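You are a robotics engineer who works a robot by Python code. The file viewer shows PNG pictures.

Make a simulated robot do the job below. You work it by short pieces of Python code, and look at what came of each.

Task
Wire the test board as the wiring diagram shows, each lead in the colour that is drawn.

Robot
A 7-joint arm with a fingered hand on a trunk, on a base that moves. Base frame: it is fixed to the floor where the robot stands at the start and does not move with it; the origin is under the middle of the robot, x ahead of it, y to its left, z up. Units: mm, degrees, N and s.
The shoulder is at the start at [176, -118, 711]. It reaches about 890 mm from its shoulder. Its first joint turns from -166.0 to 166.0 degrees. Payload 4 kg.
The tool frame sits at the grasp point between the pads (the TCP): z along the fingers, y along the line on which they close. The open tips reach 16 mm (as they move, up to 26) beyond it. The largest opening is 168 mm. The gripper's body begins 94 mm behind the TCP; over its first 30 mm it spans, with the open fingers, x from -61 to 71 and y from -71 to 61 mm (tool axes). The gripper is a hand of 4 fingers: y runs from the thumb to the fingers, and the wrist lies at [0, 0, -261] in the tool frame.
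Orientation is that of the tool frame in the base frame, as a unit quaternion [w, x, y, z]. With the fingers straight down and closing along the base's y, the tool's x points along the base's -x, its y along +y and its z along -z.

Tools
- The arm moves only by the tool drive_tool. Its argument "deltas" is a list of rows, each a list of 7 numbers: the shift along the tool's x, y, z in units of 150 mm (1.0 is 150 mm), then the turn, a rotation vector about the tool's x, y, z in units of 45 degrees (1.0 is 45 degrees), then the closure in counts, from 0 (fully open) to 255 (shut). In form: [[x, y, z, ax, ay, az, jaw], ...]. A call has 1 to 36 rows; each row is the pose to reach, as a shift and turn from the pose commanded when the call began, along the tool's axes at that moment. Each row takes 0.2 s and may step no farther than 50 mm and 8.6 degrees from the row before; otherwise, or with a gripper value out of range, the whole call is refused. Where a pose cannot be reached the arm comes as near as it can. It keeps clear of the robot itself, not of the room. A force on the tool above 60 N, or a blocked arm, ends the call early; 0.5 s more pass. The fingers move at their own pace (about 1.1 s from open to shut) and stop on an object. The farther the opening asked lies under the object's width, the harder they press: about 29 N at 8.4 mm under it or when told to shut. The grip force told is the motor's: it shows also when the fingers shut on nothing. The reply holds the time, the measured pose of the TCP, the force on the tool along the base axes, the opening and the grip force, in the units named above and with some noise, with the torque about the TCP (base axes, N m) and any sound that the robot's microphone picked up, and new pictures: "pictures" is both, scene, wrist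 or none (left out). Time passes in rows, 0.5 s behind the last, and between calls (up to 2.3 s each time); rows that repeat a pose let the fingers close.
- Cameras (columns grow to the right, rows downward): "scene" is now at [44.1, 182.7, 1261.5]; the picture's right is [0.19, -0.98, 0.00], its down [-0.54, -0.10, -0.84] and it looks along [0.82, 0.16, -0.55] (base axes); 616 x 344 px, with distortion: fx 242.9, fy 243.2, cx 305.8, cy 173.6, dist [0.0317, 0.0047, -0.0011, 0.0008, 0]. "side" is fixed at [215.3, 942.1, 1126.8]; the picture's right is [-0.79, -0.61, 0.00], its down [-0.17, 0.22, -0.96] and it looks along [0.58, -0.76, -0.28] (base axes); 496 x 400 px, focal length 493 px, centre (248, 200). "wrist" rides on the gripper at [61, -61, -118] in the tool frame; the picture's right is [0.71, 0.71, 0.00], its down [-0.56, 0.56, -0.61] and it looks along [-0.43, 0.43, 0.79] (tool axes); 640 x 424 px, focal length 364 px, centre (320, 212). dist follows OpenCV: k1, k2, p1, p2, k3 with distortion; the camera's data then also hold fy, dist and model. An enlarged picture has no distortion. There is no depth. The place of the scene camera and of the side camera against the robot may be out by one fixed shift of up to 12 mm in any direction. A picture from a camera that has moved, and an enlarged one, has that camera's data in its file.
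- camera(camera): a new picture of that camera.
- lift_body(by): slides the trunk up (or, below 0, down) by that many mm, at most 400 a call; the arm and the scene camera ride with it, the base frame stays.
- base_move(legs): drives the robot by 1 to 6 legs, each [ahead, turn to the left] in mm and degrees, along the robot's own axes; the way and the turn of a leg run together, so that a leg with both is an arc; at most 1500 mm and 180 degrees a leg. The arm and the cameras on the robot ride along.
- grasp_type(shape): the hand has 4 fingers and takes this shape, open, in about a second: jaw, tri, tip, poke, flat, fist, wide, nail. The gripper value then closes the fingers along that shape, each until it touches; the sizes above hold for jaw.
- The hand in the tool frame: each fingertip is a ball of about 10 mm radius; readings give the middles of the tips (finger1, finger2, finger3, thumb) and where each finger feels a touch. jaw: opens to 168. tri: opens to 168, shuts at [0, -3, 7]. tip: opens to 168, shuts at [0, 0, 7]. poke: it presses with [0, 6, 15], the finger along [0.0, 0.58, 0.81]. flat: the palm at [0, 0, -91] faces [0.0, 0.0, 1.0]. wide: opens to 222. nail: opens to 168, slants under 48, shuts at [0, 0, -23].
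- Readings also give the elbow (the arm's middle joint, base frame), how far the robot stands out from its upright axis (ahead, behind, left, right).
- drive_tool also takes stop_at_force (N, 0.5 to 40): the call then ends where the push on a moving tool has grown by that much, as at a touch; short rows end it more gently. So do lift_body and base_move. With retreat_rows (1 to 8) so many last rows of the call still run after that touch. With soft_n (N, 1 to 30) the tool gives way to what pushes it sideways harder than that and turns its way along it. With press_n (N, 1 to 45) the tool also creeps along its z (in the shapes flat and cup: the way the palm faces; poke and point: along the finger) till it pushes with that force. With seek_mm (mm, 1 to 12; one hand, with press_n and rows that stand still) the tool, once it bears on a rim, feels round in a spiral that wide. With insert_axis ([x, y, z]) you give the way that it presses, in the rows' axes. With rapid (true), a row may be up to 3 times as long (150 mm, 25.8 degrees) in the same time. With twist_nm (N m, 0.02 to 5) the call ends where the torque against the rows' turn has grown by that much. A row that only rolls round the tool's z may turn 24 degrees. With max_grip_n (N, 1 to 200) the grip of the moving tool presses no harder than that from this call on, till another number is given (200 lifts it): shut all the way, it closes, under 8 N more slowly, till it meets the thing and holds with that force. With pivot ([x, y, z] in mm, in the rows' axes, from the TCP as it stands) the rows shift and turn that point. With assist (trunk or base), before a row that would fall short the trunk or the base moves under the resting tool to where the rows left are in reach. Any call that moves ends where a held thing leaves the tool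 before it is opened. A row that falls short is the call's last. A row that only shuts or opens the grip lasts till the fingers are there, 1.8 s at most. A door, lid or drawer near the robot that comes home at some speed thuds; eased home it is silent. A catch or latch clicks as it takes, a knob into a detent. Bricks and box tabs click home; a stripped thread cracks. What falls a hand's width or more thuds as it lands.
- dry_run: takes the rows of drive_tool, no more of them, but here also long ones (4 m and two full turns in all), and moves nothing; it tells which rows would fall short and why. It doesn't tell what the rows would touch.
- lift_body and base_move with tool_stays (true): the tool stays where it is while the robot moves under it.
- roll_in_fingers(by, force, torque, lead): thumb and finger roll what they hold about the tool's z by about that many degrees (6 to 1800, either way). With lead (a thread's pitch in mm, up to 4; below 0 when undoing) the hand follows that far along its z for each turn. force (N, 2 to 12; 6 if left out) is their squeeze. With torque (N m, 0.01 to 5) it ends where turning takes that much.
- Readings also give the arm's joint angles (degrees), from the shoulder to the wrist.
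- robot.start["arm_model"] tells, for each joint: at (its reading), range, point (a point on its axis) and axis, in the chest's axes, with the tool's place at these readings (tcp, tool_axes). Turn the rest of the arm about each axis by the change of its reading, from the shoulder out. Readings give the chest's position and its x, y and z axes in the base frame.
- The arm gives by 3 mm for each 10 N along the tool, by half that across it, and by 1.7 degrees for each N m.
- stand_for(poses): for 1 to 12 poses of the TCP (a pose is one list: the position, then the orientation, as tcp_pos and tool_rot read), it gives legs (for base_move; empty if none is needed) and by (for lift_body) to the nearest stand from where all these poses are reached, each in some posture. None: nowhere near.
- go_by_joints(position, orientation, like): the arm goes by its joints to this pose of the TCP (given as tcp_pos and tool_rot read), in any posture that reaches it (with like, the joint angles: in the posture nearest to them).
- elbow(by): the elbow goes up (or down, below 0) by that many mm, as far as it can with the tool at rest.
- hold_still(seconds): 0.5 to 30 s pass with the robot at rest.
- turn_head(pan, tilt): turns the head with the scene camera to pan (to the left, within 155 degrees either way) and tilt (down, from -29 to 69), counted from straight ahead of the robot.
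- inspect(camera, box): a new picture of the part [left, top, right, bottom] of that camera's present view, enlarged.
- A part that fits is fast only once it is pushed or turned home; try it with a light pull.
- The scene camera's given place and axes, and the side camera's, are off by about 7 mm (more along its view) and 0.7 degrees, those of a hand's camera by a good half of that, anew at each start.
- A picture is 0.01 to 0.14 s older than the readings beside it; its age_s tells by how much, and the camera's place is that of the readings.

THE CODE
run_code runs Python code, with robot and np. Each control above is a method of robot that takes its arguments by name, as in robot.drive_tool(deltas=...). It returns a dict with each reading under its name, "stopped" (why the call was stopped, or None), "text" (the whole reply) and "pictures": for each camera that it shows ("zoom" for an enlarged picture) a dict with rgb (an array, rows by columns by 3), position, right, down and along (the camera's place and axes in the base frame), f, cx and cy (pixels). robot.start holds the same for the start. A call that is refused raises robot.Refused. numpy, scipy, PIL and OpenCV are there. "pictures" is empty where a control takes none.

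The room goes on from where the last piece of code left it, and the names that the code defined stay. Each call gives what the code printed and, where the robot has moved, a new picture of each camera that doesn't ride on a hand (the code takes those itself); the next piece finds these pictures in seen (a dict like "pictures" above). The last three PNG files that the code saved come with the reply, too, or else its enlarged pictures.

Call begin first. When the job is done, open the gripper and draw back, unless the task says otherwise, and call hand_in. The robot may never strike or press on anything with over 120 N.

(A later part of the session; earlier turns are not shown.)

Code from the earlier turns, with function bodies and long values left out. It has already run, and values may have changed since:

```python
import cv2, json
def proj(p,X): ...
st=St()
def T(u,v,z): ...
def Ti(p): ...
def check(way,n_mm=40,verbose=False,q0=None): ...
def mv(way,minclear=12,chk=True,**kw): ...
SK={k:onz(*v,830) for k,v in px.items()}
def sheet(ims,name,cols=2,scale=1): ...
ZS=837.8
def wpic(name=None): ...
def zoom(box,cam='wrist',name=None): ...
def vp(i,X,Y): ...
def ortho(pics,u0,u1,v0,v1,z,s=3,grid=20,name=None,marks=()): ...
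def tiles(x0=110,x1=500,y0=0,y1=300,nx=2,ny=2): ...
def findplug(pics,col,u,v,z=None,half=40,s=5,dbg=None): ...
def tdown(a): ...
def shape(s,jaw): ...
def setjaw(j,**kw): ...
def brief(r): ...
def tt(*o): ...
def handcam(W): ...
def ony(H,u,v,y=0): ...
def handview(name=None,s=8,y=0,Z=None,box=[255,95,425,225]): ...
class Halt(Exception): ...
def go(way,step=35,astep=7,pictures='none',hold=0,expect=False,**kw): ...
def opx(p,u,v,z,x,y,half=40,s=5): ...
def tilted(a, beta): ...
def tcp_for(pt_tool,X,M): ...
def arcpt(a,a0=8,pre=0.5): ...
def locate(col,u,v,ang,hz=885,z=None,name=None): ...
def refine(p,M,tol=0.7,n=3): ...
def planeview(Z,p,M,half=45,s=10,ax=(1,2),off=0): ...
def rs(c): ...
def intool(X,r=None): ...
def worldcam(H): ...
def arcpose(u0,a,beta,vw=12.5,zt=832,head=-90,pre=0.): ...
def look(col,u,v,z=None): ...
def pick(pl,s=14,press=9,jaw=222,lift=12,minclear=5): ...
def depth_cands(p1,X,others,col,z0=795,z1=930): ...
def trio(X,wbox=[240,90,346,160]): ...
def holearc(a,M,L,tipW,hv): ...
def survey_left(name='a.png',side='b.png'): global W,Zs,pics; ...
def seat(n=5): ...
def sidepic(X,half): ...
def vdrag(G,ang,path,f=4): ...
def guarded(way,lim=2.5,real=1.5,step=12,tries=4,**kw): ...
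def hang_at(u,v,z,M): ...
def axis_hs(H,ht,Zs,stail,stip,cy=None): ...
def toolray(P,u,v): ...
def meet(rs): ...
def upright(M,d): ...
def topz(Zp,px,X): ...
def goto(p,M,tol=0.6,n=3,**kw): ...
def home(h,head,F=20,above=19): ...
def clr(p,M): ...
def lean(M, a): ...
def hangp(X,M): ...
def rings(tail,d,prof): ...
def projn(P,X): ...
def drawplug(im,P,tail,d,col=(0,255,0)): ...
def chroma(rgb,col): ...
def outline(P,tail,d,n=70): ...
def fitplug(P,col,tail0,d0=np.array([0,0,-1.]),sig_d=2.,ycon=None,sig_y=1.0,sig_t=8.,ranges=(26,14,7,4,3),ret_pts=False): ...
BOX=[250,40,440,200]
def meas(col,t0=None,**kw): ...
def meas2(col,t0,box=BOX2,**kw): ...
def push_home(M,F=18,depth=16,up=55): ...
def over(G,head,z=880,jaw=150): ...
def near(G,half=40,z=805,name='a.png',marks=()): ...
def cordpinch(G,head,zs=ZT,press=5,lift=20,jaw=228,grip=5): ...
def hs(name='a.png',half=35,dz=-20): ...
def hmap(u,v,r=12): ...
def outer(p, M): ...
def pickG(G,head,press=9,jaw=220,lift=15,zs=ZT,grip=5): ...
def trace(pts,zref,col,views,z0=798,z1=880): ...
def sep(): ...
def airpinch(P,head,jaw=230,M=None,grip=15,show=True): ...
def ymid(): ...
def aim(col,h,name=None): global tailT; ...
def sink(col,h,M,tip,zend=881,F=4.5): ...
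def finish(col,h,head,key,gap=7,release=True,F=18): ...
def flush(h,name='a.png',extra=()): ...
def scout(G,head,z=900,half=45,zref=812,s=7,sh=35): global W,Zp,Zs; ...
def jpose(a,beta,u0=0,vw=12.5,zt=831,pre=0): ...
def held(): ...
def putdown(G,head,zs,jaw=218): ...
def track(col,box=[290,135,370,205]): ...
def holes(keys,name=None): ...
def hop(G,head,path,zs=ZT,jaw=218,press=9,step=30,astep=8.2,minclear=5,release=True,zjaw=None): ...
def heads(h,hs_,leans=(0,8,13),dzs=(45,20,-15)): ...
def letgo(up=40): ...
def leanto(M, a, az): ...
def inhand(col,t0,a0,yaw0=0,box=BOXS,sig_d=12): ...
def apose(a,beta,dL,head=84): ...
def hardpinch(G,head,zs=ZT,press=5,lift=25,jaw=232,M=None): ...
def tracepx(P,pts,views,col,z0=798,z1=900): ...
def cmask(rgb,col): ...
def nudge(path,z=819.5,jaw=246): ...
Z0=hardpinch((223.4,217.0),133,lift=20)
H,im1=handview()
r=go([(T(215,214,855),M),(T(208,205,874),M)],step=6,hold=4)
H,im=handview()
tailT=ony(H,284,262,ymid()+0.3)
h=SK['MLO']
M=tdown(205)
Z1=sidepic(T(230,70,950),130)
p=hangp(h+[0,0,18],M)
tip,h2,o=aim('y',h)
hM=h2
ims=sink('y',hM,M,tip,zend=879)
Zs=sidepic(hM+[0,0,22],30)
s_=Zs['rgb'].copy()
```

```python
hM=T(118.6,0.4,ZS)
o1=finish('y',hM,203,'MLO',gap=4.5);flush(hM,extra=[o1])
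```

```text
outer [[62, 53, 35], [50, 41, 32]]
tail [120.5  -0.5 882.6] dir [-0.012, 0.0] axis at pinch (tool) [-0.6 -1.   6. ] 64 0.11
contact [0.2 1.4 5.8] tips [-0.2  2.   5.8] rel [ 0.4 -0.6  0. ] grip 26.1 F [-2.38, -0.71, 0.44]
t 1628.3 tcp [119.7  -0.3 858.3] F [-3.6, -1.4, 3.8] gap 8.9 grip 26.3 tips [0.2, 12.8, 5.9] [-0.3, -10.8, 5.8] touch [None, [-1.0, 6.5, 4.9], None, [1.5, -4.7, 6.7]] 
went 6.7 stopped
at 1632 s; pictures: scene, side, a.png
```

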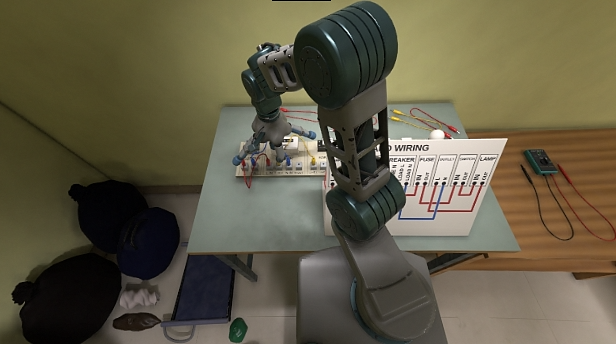

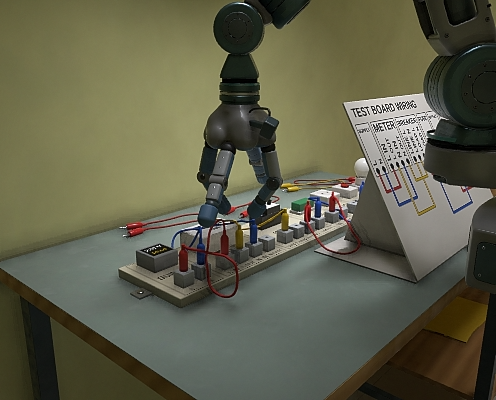

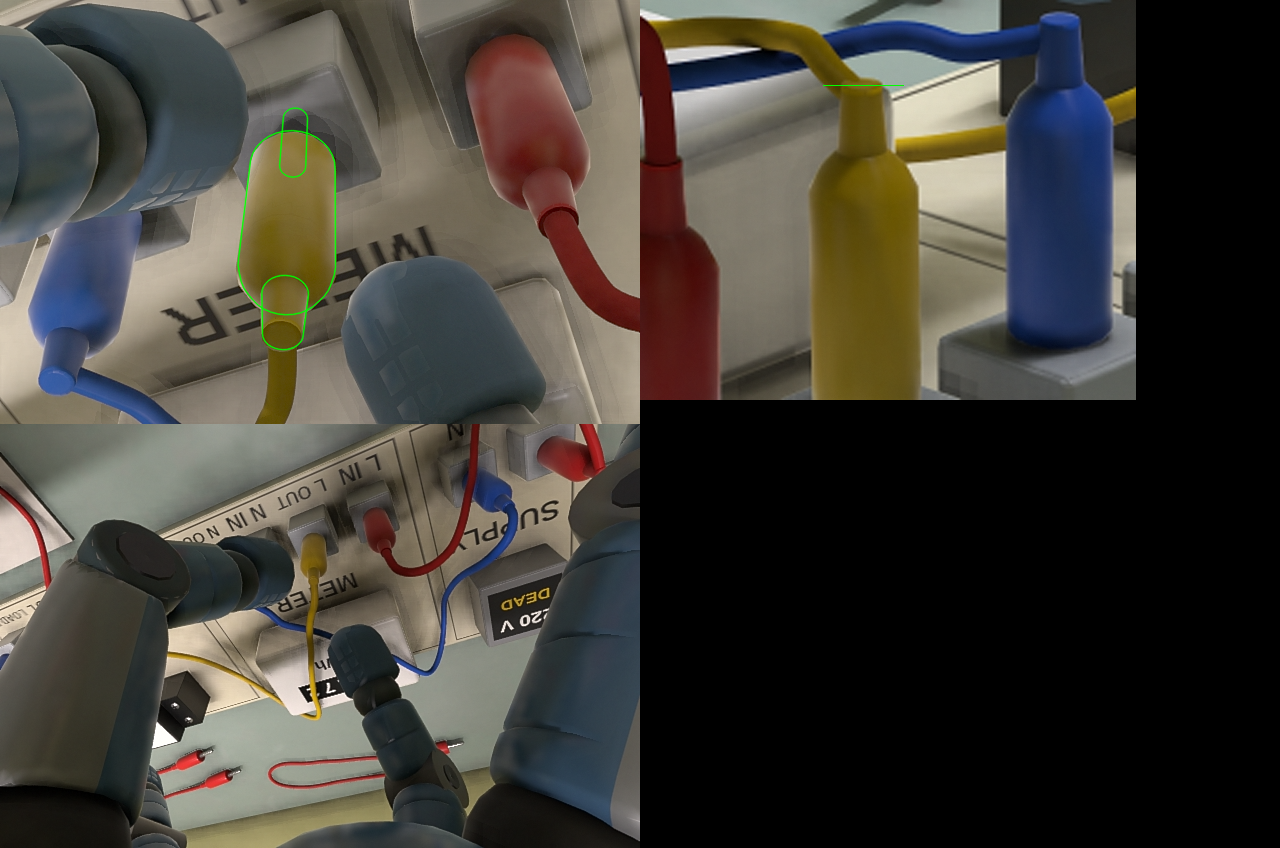

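```python
mv([(T(125,20,965),M,205),(T(330,170,965),tdown(190),205)],hold=2);brief(st.r)
print(Ti(np.array([171.7,139.2,0])),st.r['joint angles'])
tailT=np.array([10.5,-0.8,7.5])
for k in ('FO','OL','WI','WO','LI','LO'):
    print(k)
    for hd in (145,160,175,190,205):
        out=[]
        for l in (0,8,13):
            Mh=lean(tdown(hd),l);out.append(min(clr(hangp(SK[k]+[0,0,dz],Mh),Mh) for dz in (45,20,-15)))
        c=check([(hangp(SK[k]+[0,0,20],Mh),Mh)]);print('  ',hd,out,c['err'],c['lim'],c['q'][6])
```

```text
t 1634.5 tcp [330.4 170.7 963.2] F [0.09, 0.33, 0.15] gap 31.6 grip 0.2 tips [-0.1, 26.1, 7.9] [-0.5, -26.0, 6.5] touch None 
[ 387.1 -476.2    0. ] [-1.8, -5.0, 26.9, 88.5, -0.6, 65.1, -3.1]
FO
   145 [(11, 'pinch-card'), (26, 'outer-card'), (30, 'outer-card')] 0.0 22 25.0
   160 [(4, 'cam-card'), (21, 'cam-card'), (30, 'pinch-card')] 0.0 22 11.0
   175 [(-13, 'cam-card'), (1, 'cam-card'), (14, 'cam-card')] 0.0 23 -2.0
   190 [(-17, 'cam-card'), (-14, 'cam-card'), (-1, 'cam-card')] 0.0 24 -15.0
   205 [(-20, 'cam-card'), (-21, 'cam-card'), (-9, 'cam-card')] 0.0 24 -28.0
OL
   145 [(10, 'outer-fin'), (12, 'outer-fin'), (13, 'outer-fin')] 0.0 24 17.0
   160 [(4, 'cam-card'), (21, 'cam-card'), (29, 'outer-fin')] 0.0 24 3.0
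   175 [(-13, 'cam-card'), (1, 'cam-card'), (14, 'cam-card')] 0.0 25 -10.0
   190 [(-17, 'cam-card'), (-14, 'cam-card'), (-1, 'cam-card')] 0.0 26 -23.0
   205 [(-20, 'cam-card'), (-21, 'cam-card'), (-9, 'cam-card')] 0.0 26 -36.0
WI
   145 [(11, 'pinch-card'), (26, 'outer-card'), (30, 'outer-card')] 0.0 30 5.0
   160 [(4, 'cam-card'), (21, 'cam-card'), (30, 'pinch-card')] 0.0 31 -9.0
   175 [(-13, 'cam-card'), (1, 'cam-card'), (14, 'cam-card')] 0.0 31 -22.0
   190 [(-17, 'cam-card'), (-14, 'cam-card'), (-1, 'cam-card')] 0.0 32 -36.0
   205 [(-20, 'cam-card'), (-21, 'cam-card'), (-9, 'cam-card')] 0.0 32 -49.0
WO
   145 [(11, 'pinch-card'), (26, 'outer-card'), (30, 'outer-card')] 0.0 34 -0.0
   160 [(4, 'cam-card'), (21, 'cam-card'), (30, 'pinch-card')] 0.0 34 -14.0
   175 [(-13, 'cam-card'), (1, 'cam-card'), (14, 'cam-card')] 0.0 35 -27.0
   190 [(-17, 'cam-card'), (-14, 'cam-card'), (-1, 'cam-card')] 0.0 35 -41.0
   205 [(-20, 'cam-card'), (-21, 'cam-card'), (-9, 'cam-card')] 0.0 36 -54.0
LI
   145 [(11, 'pinch-card'), (26, 'pinch-card'), (31, 'pinch-fin')] 0.0 39 -7.0
   160 [(4, 'cam-card'), (21, 'cam-card'), (30, 'pinch-card')] 0.0 39 -21.0
   175 [(-13, 'cam-card'), (1, 'cam-card'), (14, 'cam-card')] 0.0 40 -34.0
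   190 [(-17, 'cam-card'), (-14, 'cam-card'), (-1, 'cam-card')] 0.0 40 -48.0
   205 [(-20, 'cam-card'), (-21, 'cam-card'), (-9, 'cam-card')] 0.0 41 -61.0
LO
   145 [(11, 'pinch-card'), (26, 'pinch-card'), (34, 'pinch-card')] 0.0 41 -11.0
   160 [(4, 'cam-card'), (21, 'cam-card'), (30, 'pinch-card')] 0.0 41 -25.0
   175 [(-13, 'cam-card'), (1, 'cam-card'), (14, 'cam-card')] 0.0 42 -39.0
   190 [(-17, 'cam-card'), (-14, 'cam-card'), (-1, 'cam-card')] 0.0 43 -53.0
   205 [(-20, 'cam-card'), (-21, 'cam-card'), (-9, 'cam-card')] 0.0 43 -66.0
at 1634 s; pictures: scene, side
```

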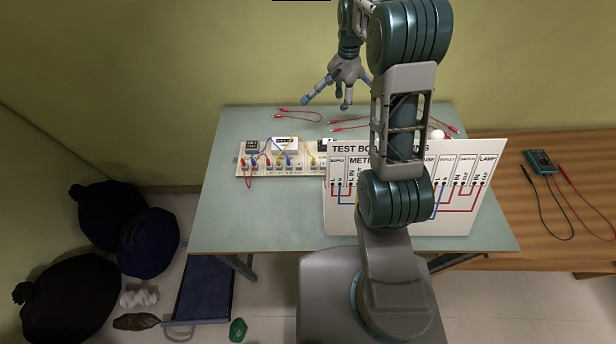

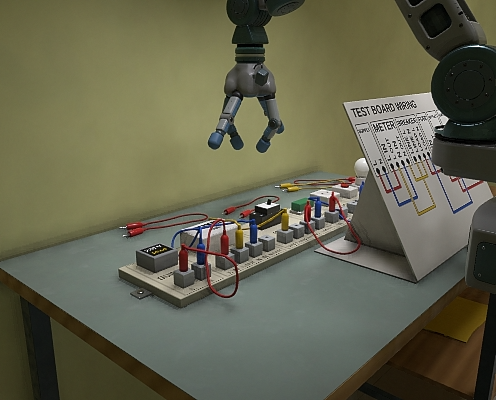

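```python
mv([(T(380,160,1010),tdown(170),120)],hold=2);Pa=tiles(200,520,0,300,2,2)
mv([(T(600,170,1010),tdown(170),120)],hold=2);Pb=tiles(200,520,0,300,2,2)
ortho(Pa,280,660,60,330,805,s=3.2,name='a.png');ortho(Pb,480,860,60,330,805,s=3.2,name='b.png');sheet([Pa[0],Pb[0]],'c.png')
```

```text
at 1638 s; pictures: scene, side, a.png, b.png, c.png
```

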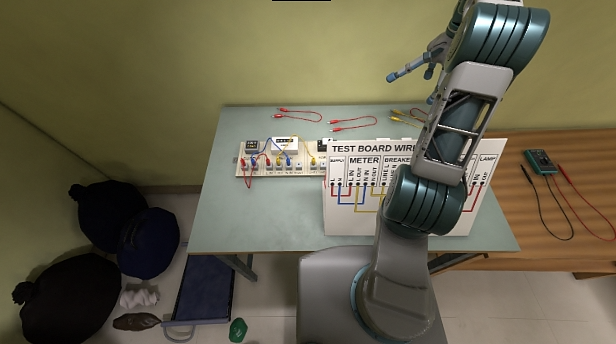

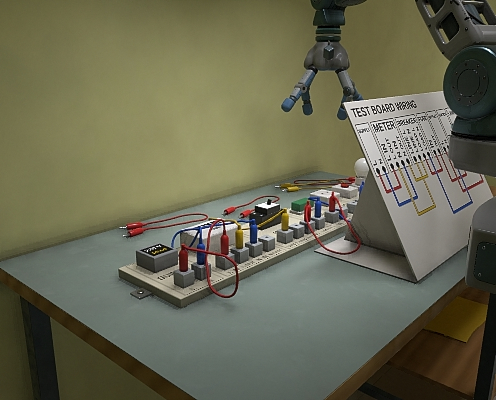

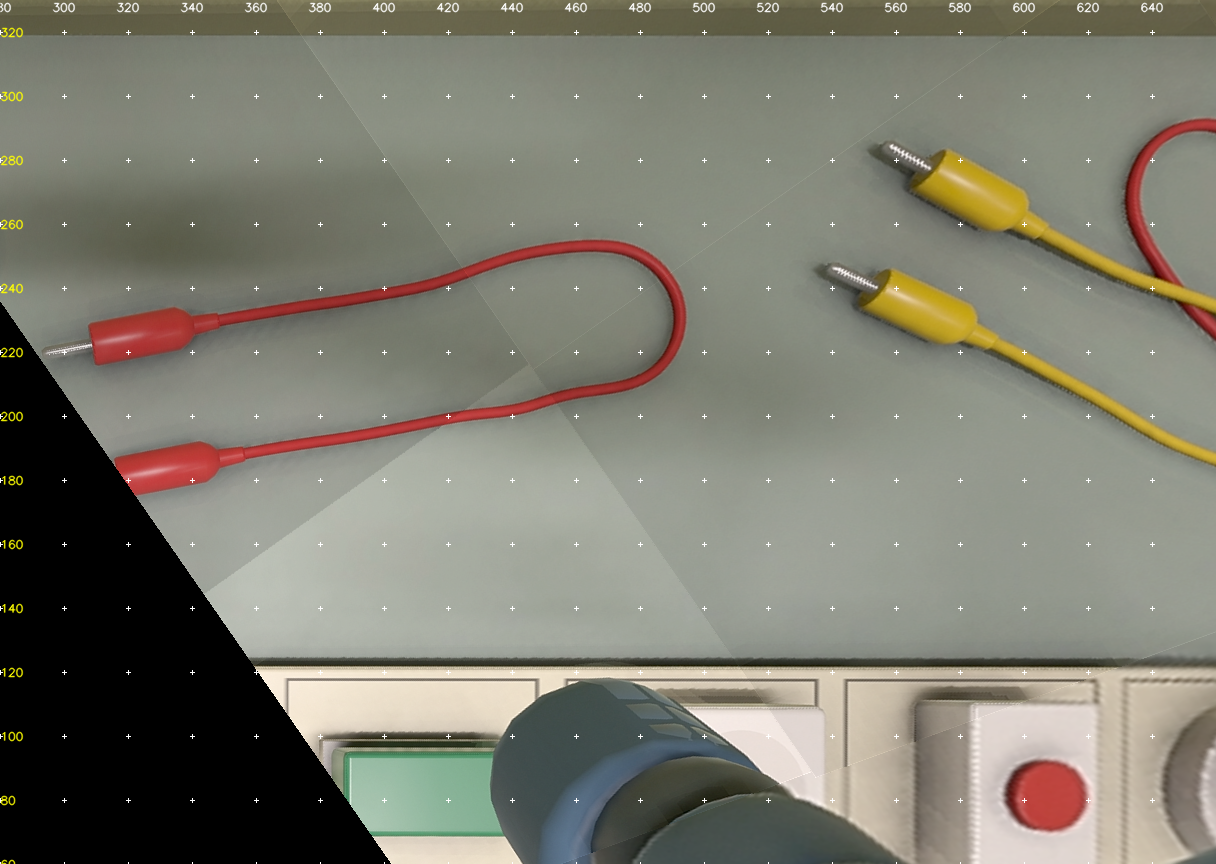

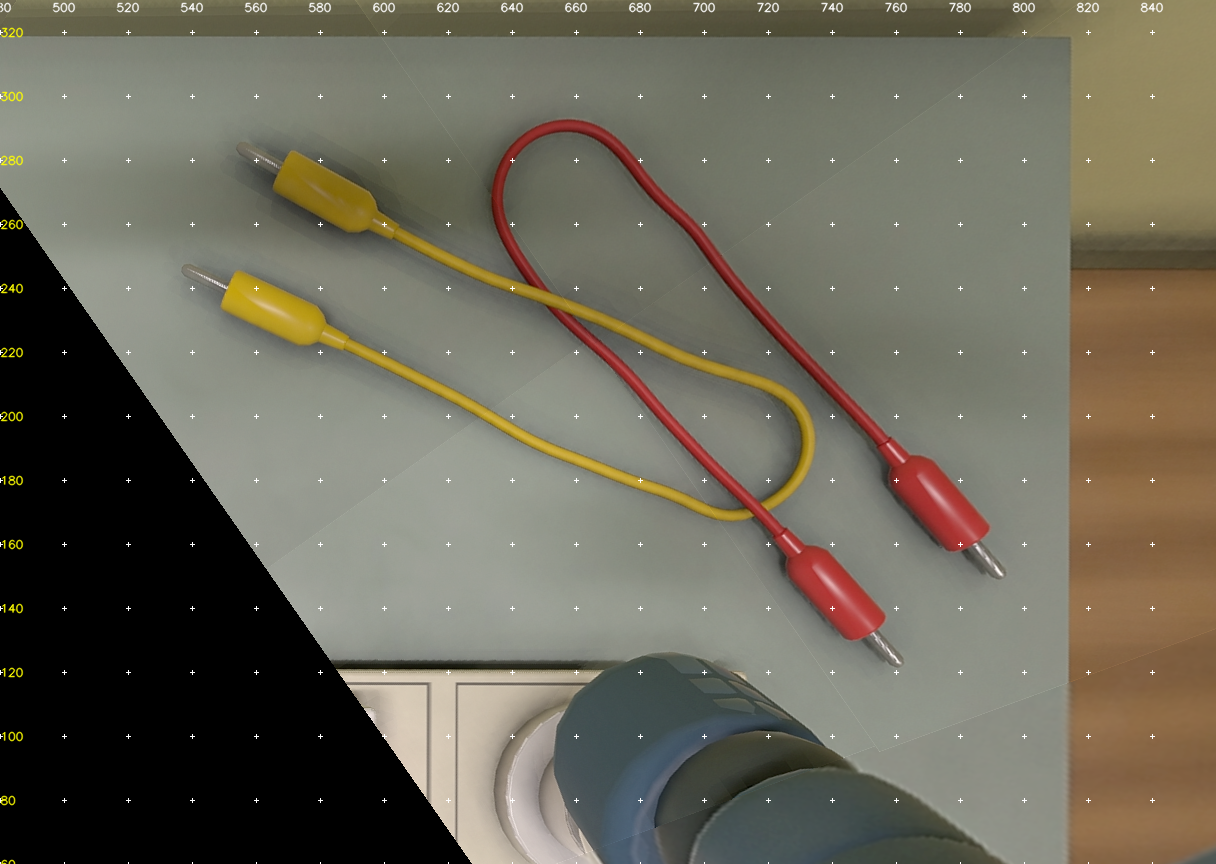

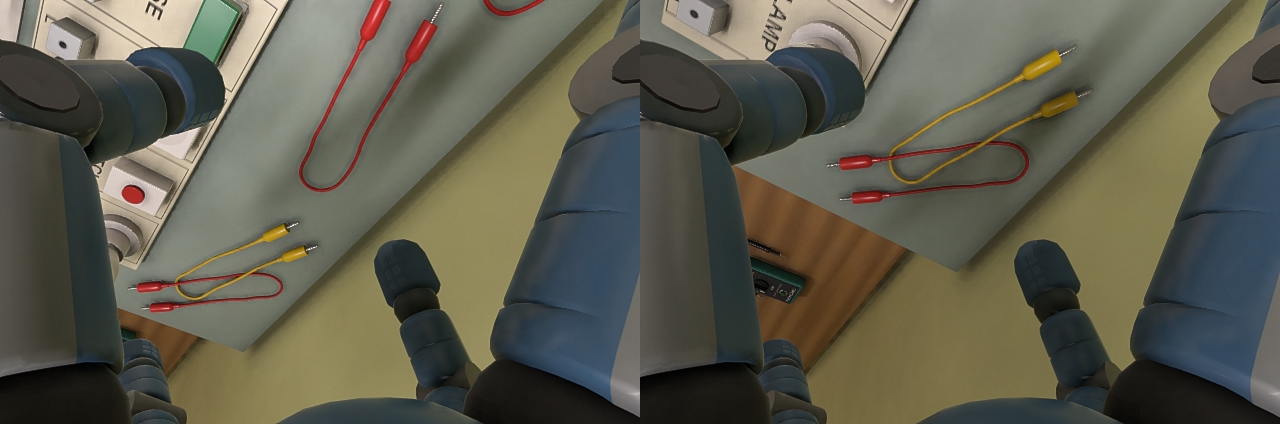

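```python
G=(368.4,189.8);M=tdown(189)
mv([(T(400,190,980),M,225),(T(*G,868),M,225)],hold=2);refine(T(*G,868),M,1,2)
scout((360,195),189,half=40,zref=806.3,s=9,sh=25)
```

```text
at 1641 s; pictures: scene, side, a.png
```

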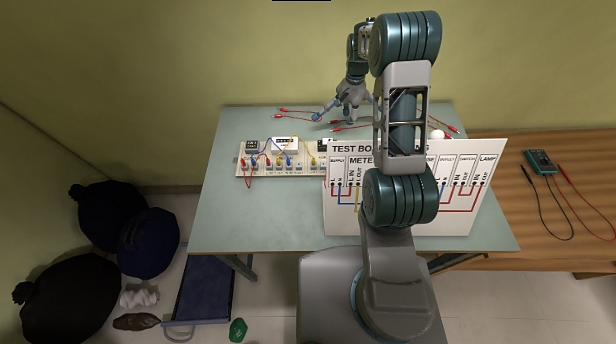

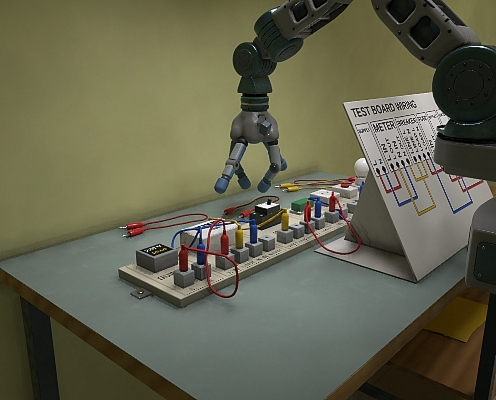

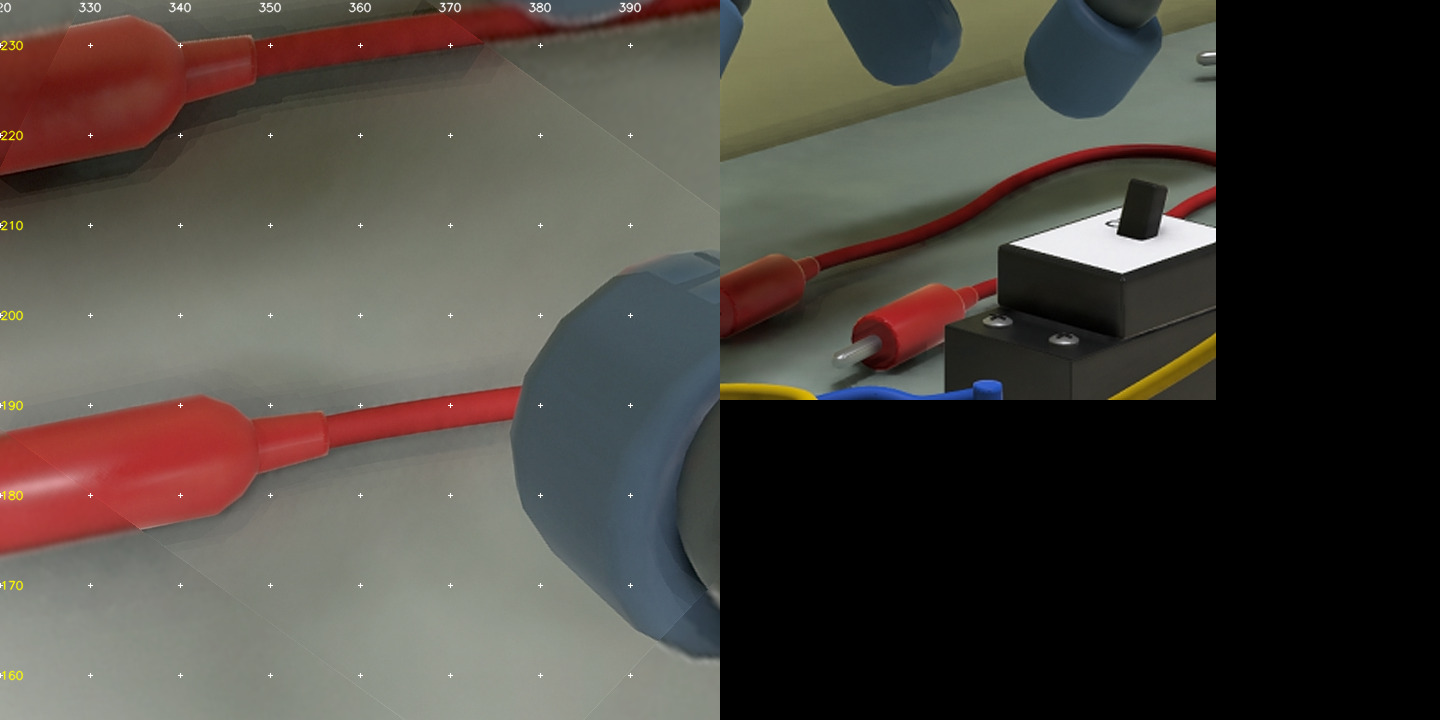

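```python
def swing(head0,head1,shift=(0,0),L=15,n=6):
    # turn the pinch about the plug's joint while the plug lies on the table
    t=Ti(st.p);J=t[:2]+L*np.array([np.cos(np.radians(head0)),np.sin(np.radians(head0))]);way=[]
    for s in np.linspace(0,1,n+1)[1:]:
        a=head0+(head1-head0)*s;q=J+np.array(shift)*s-L*np.array([np.cos(np.radians(a)),np.sin(np.radians(a))])
        M=tdown(a);p=T(q[0],q[1],t[2]);o=outer(p,M);assert min(o[0]+o[1])>=-1,(a,o);way.append((p,M))
    r=go(way,step=8,astep=8,hold=1);brief(r);return M
Z0=hardpinch((368.2,188.8),189,lift=6)
M=swing(189,157,(3,-6))
H,im=handview();sheet([Z0,im,wpic()],'a.png')
```

```text
outer [[20, 11, 2], [20, 11, 2]]
t 1646.1 tcp [367.2 190.4 818.1] F [0.4, -0.2, 0.8] gap 15.1 grip 0.1 tips [-0.4, 16.6, 7.3] [0.5, -17.0, 6.9] touch [None, [1.7, 17.2, 18.2], None, [1.9, -17.2, 17.5]] 
t 1648.8 tcp [367.7 190.4 813.4] F [-0.68, -0.23, 4.77] gap 14.1 grip 28.1 tips [-0.2, 5.8, 0.2] [0.1, -7.9, 2.4] touch None 
t 1649.6 tcp [367.7 190.3 813.3] F [-0.55, -0.1, 4.6] gap 14.2 grip 28.9 tips [-0.2, 5.8, 0.2] [0.1, -7.9, 2.4] touch None 
t 1650.3 tcp [367.2 188.1 816.5] F [0.3, -0.1, 0.4] gap 14.2 grip 28.7 tips [-0.2, 5.8, 0.2] [0.1, -7.9, 2.4] touch None 
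sep 13.7
t 1651.9 tcp [368.9 174.  816. ] F [0.8, 0.5, -0.9] gap 14.2 grip 28.6 tips [-0.2, 5.8, 0.2] [0.1, -7.9, 2.4] touch None
at 1652 s; pictures: scene, side, a.png
```

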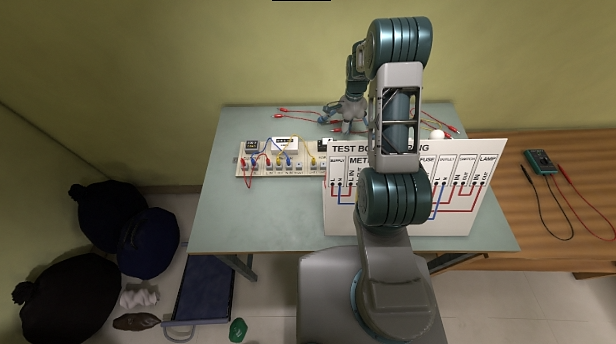

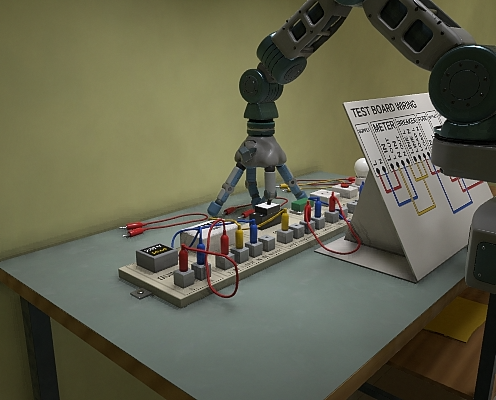

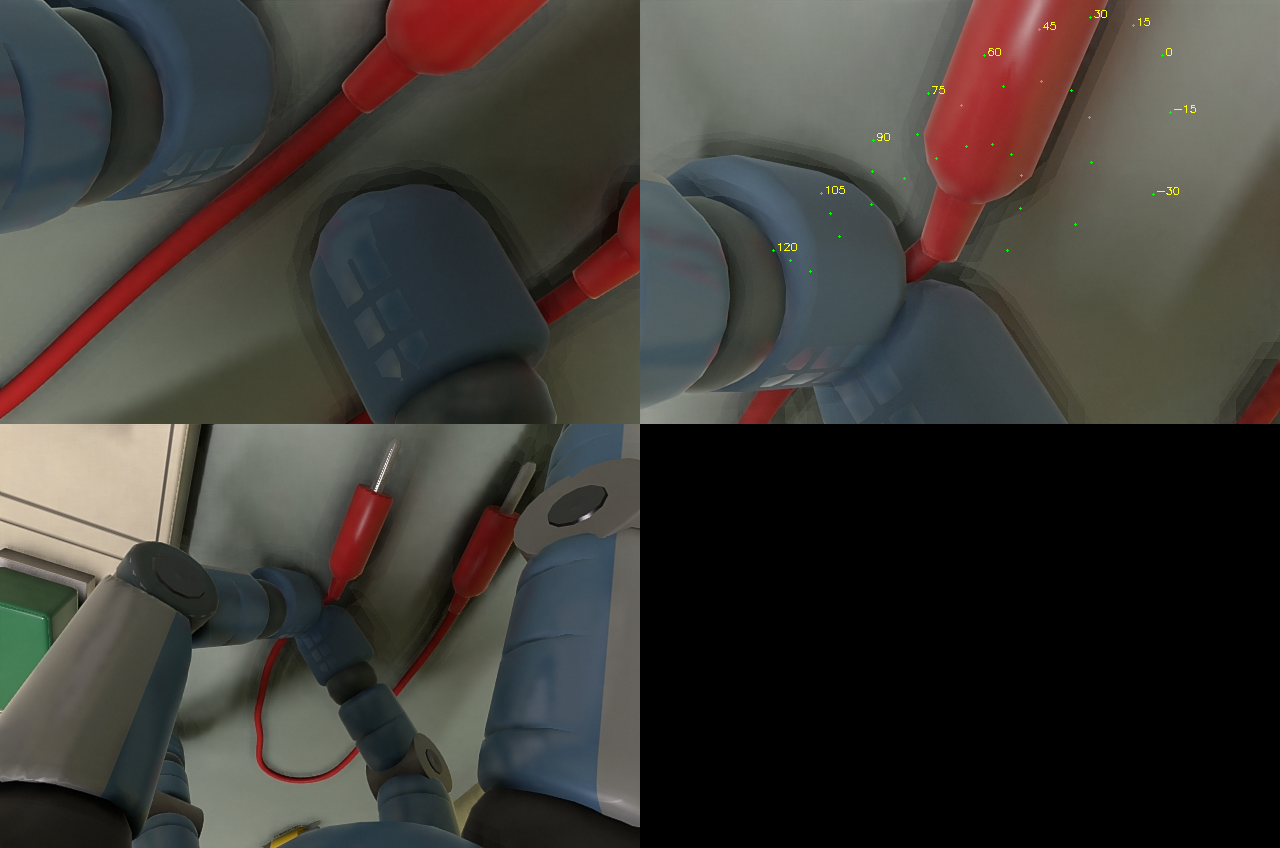

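```python
r=go([(T(362,176,845),M),(T(345,180,874),M)],step=6,hold=4);brief(r);print(sep())
H,im=handview();Zs=sidepic(st.p-[0,0,15],35);sheet([im,Zs],'a.png')
```

```text
t 1655.0 tcp [345.3 181.9 874.8] F [0.04, 0.37, -0.07] gap 14.2 grip 29.1 tips [-0.2, 5.8, 0.2] [0.1, -7.9, 2.4] touch None 
13.7
at 1655 s; pictures: scene, side, a.png
```

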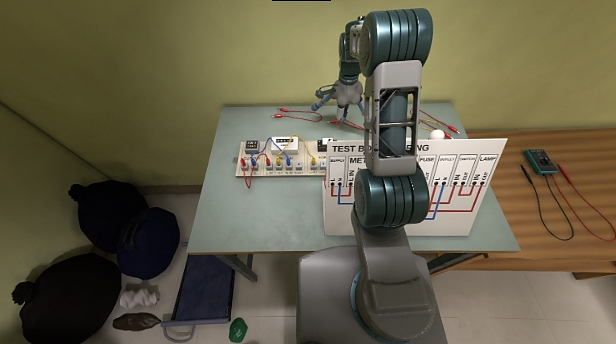

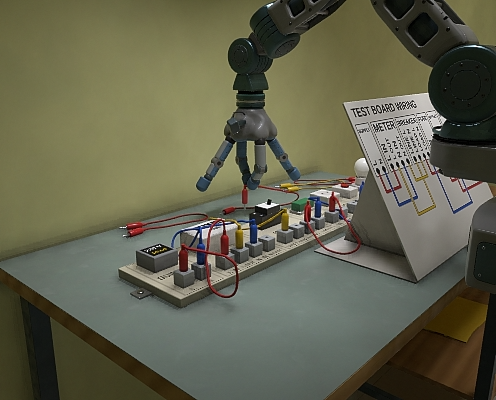

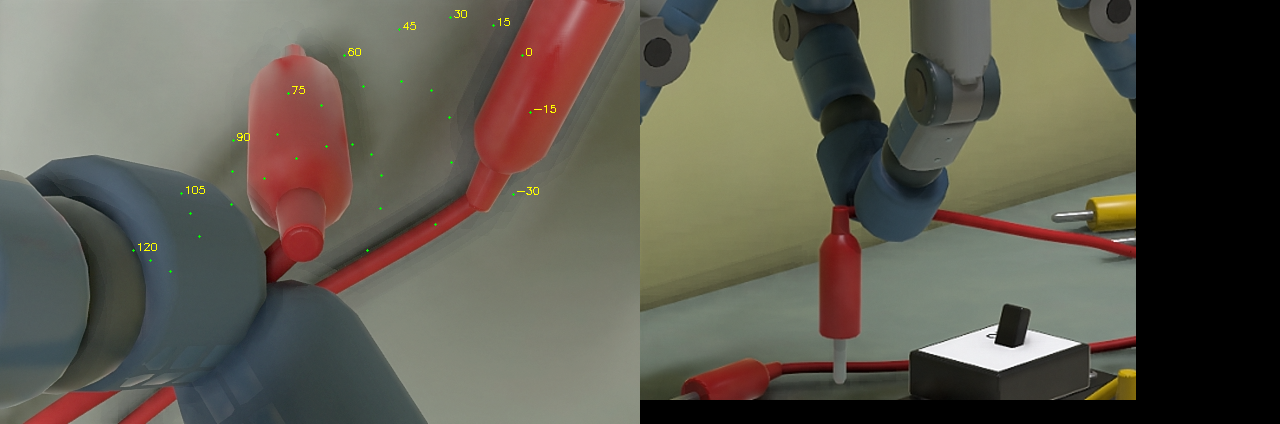

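```python
tailT=ony(H,303,243,ymid()+0.3);print(tailT)
h=SK['FO'];M=lean(tdown(152),10);p=hangp(h+[0,0,18],M);p1=hangp(h+[0,0,48],M)
mv([(T(370,165,945),tdown(155)),(T(430,80,952),M),(p1,M)],step=12,astep=4,hold=3);brief(st.r)
sheet([zoom(BOX),sidepic(h+[0,0,50],60),wpic()],'a.png')
```

```text
[13.3 -0.8  7.1]
t 1660.5 tcp [438.2  -4.8 948.4] F [0.21, -0.04, -0.23] gap 14.2 grip 29.1 tips [-0.2, 5.8, 0.2] [0.1, -7.9, 2.4] touch None
at 1661 s; pictures: scene, side, a.png
```

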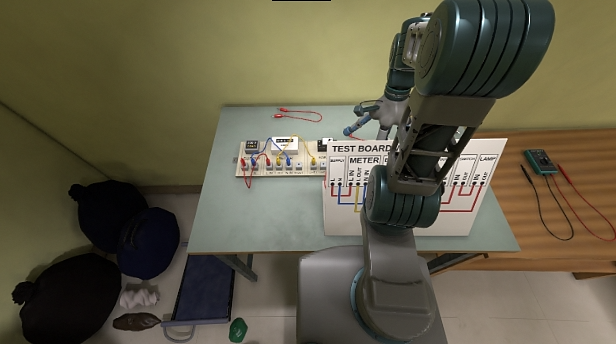

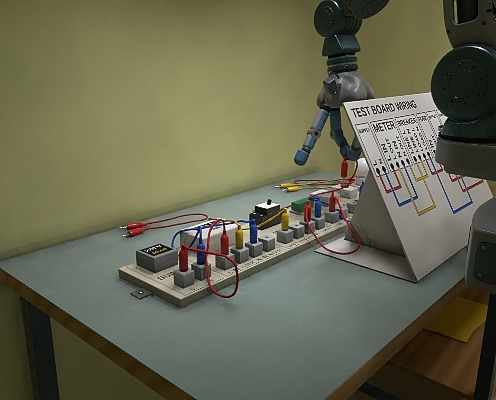

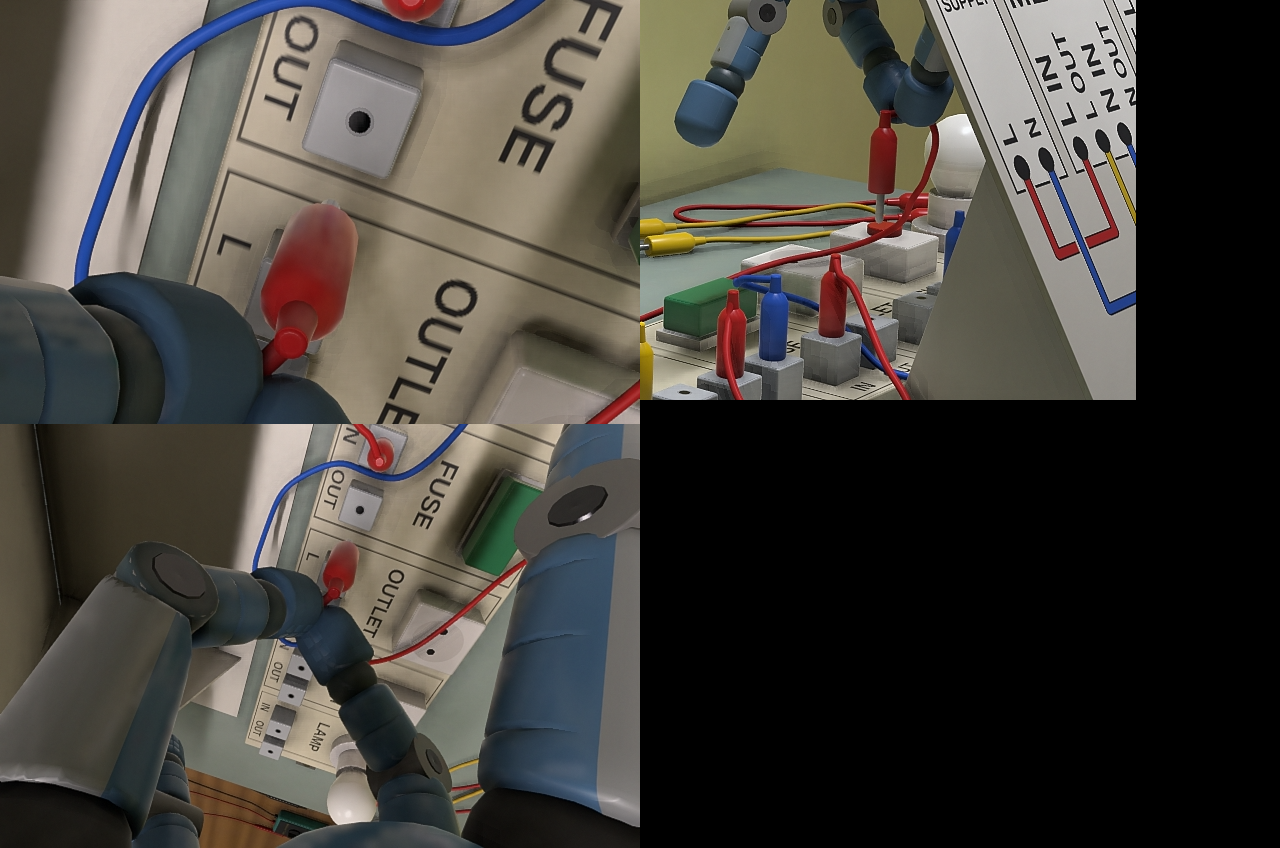

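```python
def insert(col,key,M,zend=879):
    global tip,h2,hI
    h=SK[key];p=hangp(h+[0,0,18],M);mv([(p,M)],step=8,hold=4);brief(st.r)
    tip,h2,o=aim(col,h)
    if h2 is None or np.linalg.norm((h2-h)[:2])>5 or np.linalg.norm((tip-h)[:2])>8: sheet([o],'a.png');raise Halt('aim off')
    hI=h2;ims=sink(col,hI,M,tip,zend=zend)
    Zs=sidepic(hI+[0,0,22],30); s_=Zs['rgb'].copy()
    for dz in (0,5,10):
        c=proj(Zs,hI+[0,0,dz]);cv2.line(s_,(int(c[0])-20,int(c[1])),(int(c[0])+20,int(c[1])),(0,255,0),1)
    sheet(ims+[s_],'a.png')
insert('r','FO',M)
```

```text
t 1662.5 tcp [436.1  -4.2 918.7] F [-0.01, -0.04, -0.47] gap 14.2 grip 28.7 tips [-0.2, 5.8, 0.2] [0.1, -7.9, 2.4] touch None 
tail [12.8 -0.7  8.3] dir [-0.001, 0.009] tip [424.4   0.2 854.2] 61 0.07 hole [422.7   0.8 837.8]
tail [13.2 -0.8  7.7] dir [0.0, 0.003] tip [422.2   1.2 841.1] 65 0.09 hole None
t 1670.8 tcp [435.   -4.1 895.4] F [0.6, -0.2, 0.1] gap 14.2 grip 29.2 tips [-0.2, 5.8, 0.2] [0.1, -7.9, 2.4] touch None 
t 1672.0 tcp [432.9  -4.5 891.6] F [-0.6, 0.1, -0.1] gap 3.7 grip 0.0 tips [0.1, 10.9, 5.7] [0.3, -12.3, 7.4] touch None 
Traceback (most recent call last):
  File "code288", line 11, in <module>
    insert('r','FO',M)
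    ~~~~~~^^^^^^^^^^^^
  File "code288", line 6, in insert
    hI=h2;ims=sink(col,hI,M,tip,zend=zend)
              ~~~~^^^^^^^^^^^^^^^^^^^^^^^^
  File "code168", line 9, in sink
    r=go([(p2,M)],step=1.3,hold=2,stop_at_force=F,expect=True);brief(r);print(r['stopped'])
  File "code34", line 9, in go
    if not(expect and 'as much as was asked' in r['stopped']): brief(r);raise Halt(r['stopped'])
                                                                        ^^^^^^^^^^^^^^^^^^^^^^^^
Halt: stopped in row 4: the held thing left the tool; the commanded pose is now the measured one
at 1672 s; pictures: scene, side, 2084_zoom.png, 2090_zoom.png, 2096_zoom.png
```

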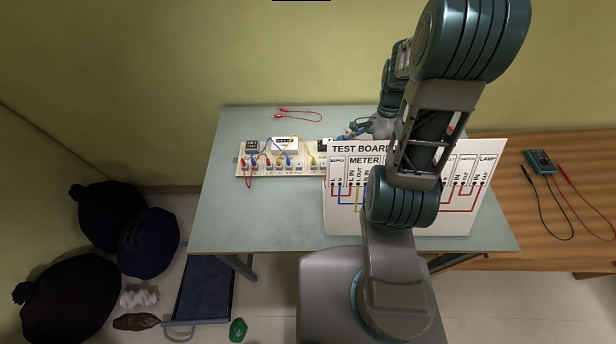

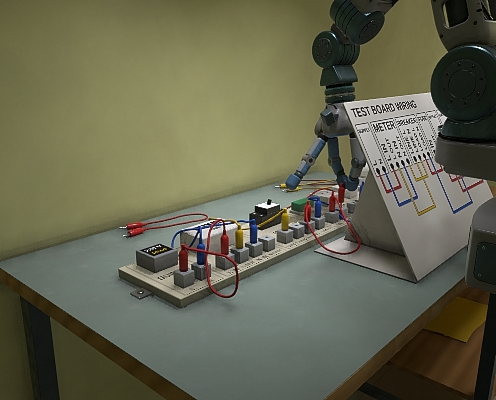

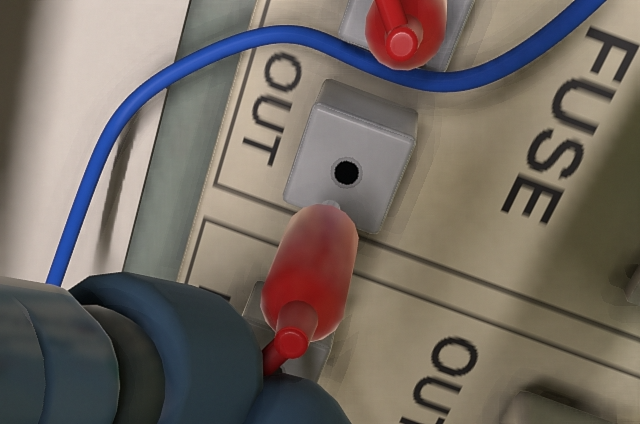

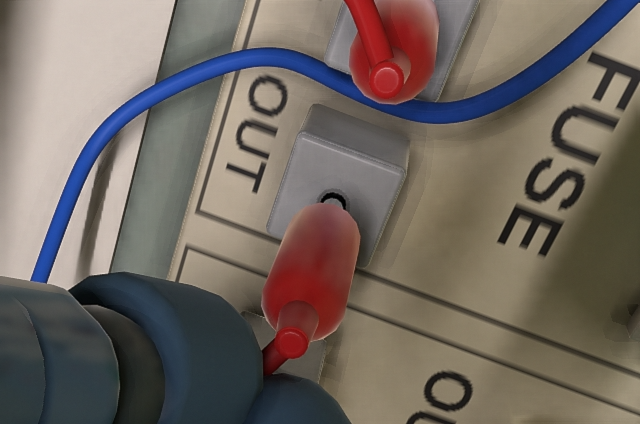

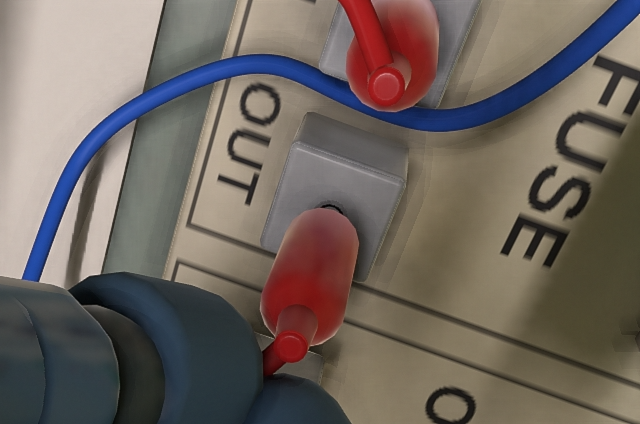

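```python
def depthpic(h):
    Zs=sidepic(h+[0,0,22],30); s_=Zs['rgb'].copy()
    for dz in (0,5,10):
        c=proj(Zs,h+[0,0,dz]);cv2.line(s_,(int(c[0])-20,int(c[1])),(int(c[0])+20,int(c[1])),(0,255,0),1)
    return s_
sheet([zoom(BOX),depthpic(hI)],'a.png')
```

```text
at 1672 s; pictures: a.png
```

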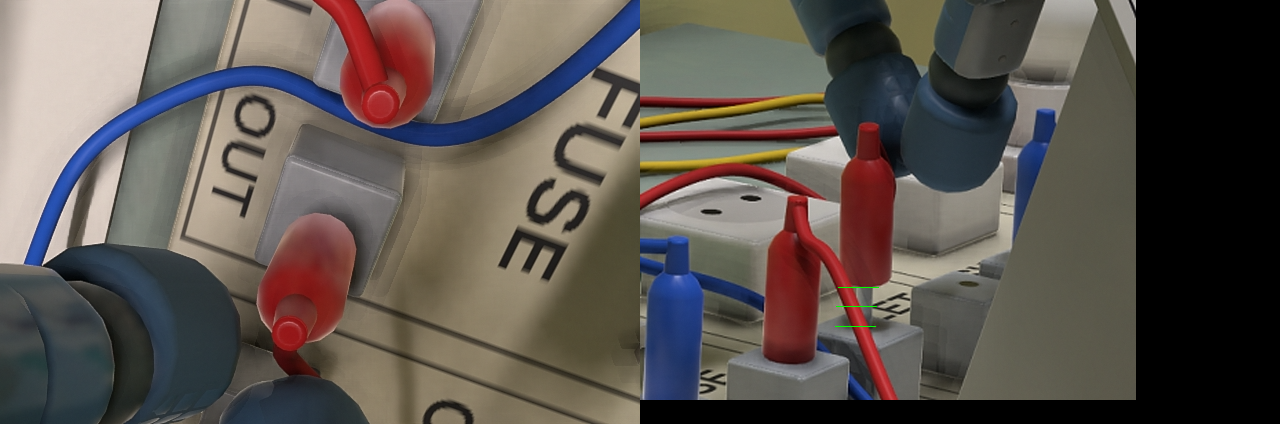

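```python
for hd in (145,150,155): print(hd,[clr(hI+[0,0,z],tdown(hd)) for z in (20,35,55,75)])
hI=T(422.5,0.9,ZS)
o1=finish('r',hI,150,'FO',gap=10.5);flush(hI,extra=[o1])
```

```text
145 [(33, 'neck-card'), (28, 'palm-card'), (20, 'palm-card'), (18, 'palm-card')]
150 [(33, 'neck-card'), (28, 'palm-card'), (20, 'palm-card'), (18, 'palm-card')]
155 [(33, 'neck-card'), (28, 'palm-card'), (20, 'palm-card'), (18, 'cam-card')]
outer [[-9, -11, 32], [59, 50, 41]]
tail [424.4   0.7 885.3] dir [-0.054, -0.013] axis at pinch (tool) [-0.6  3.3  6. ] 56 0.2
tail [424.5   1.4 883. ] dir [0.022, 0.004] axis at pinch (tool) [-0.6  2.   6. ] 64 0.15
no touch None
t 1683.0 tcp [422.1  -0.  868. ] F [-0.9, -0.5, -0.6] gap 0.0 grip 0.0 tips [-0.1, 10.4, 8.1] [0.0, -6.4, 6.7] touch None 
Traceback (most recent call last):
  File "code290", line 3, in <module>
    o1=finish('r',hI,150,'FO',gap=10.5);flush(hI,extra=[o1])
  File "code169", line 12, in finish
    o1=drawplug(im,Hw,t,d);push_home(M,F=F,depth=gap+14);FULL.add(key)
                           ~~~~~~~~~^^^^^^^^^^^^^^^^^^^^
  File "code149", line 5, in push_home
    r=go([(st.p-[0,0,depth],M)],step=0.9,stop_at_force=F,expect=True);brief(r);print('went',round(z0-st.p[2],1),'stopped' if r['stopped'] else 'NOT stopped')
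  File "code34", line 9, in go
    if not(expect and 'as much as was asked' in r['stopped']): brief(r);raise Halt(r['stopped'])
                                                                        ^^^^^^^^^^^^^^^^^^^^^^^^
Halt: stopped in row 4: the held thing left the tool; the commanded pose is now the measured one
at 1683 s; pictures: scene, side, 2107_zoom.png, 2111_zoom.png
```

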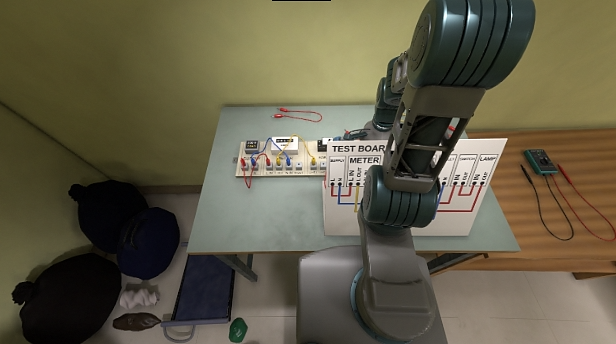

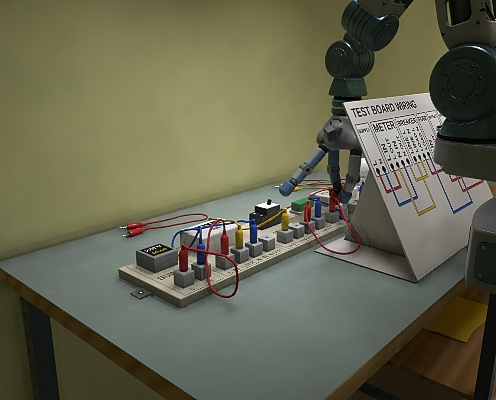

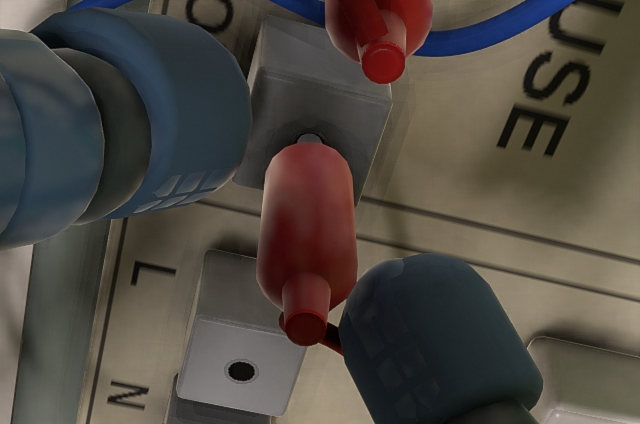

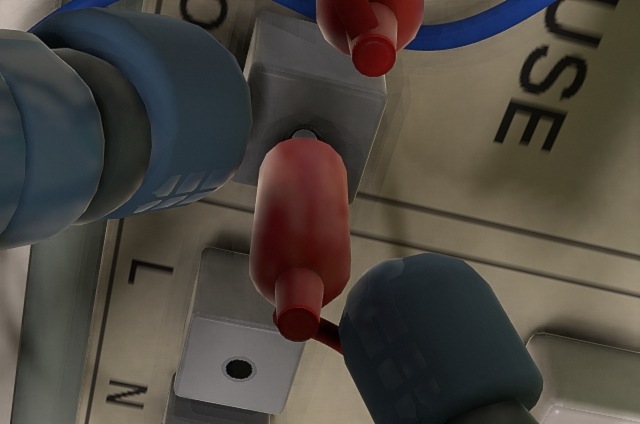

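```python
print(st.r['text'])
sheet([wpic(),zoom(BOX),sidepic(hI+[0,0,22],45),sidepic(T(330,60,860),50)],'a.png')
```

```text
time_s: 1683.0
tcp_pos: [643.0, 62.8, 868.0]
tool_rot: [0.001, 0.888, 0.46, 0.0]
force: [-0.9, -0.5, -0.6]
wrist_torque: [-0.02, -0.03, -0.05]
finger_gap: 0.0
grip_force: 0.0
shape: tip
fingertips: [[121.2, 0.5, -11.4], [-0.1, 10.4, 8.1], [-123.6, 0.0, -11.5], [0.0, -6.4, 6.7]]
joint angles: [1.0, 6.3, 7.2, 140.5, 0.1, 32.3, 22.7]
elbow: [464.6, 103.9, 1351.8]
joints allow a turn about the tool's z of: [160.0, -210.0]
trunk travel left (down, up): [-581.0, 9.0]
robot x, y, heading: [171.6, 139.2, -5.0]
stands out: [552.0, 258.0, 267.0, 267.0]
chest position: [172.4, 141.0, 1097.1]
chest axes: [[0.9958, -0.0921, 0.0], [0.0921, 0.9958, -0.0001], [0.0, 0.0, 1.0]]
head pan, tilt: [0.0, 58.1]
stopped in row 4: the held thing left the tool; the commanded pose is now the measured one
at 1684 s; pictures: a.png
```

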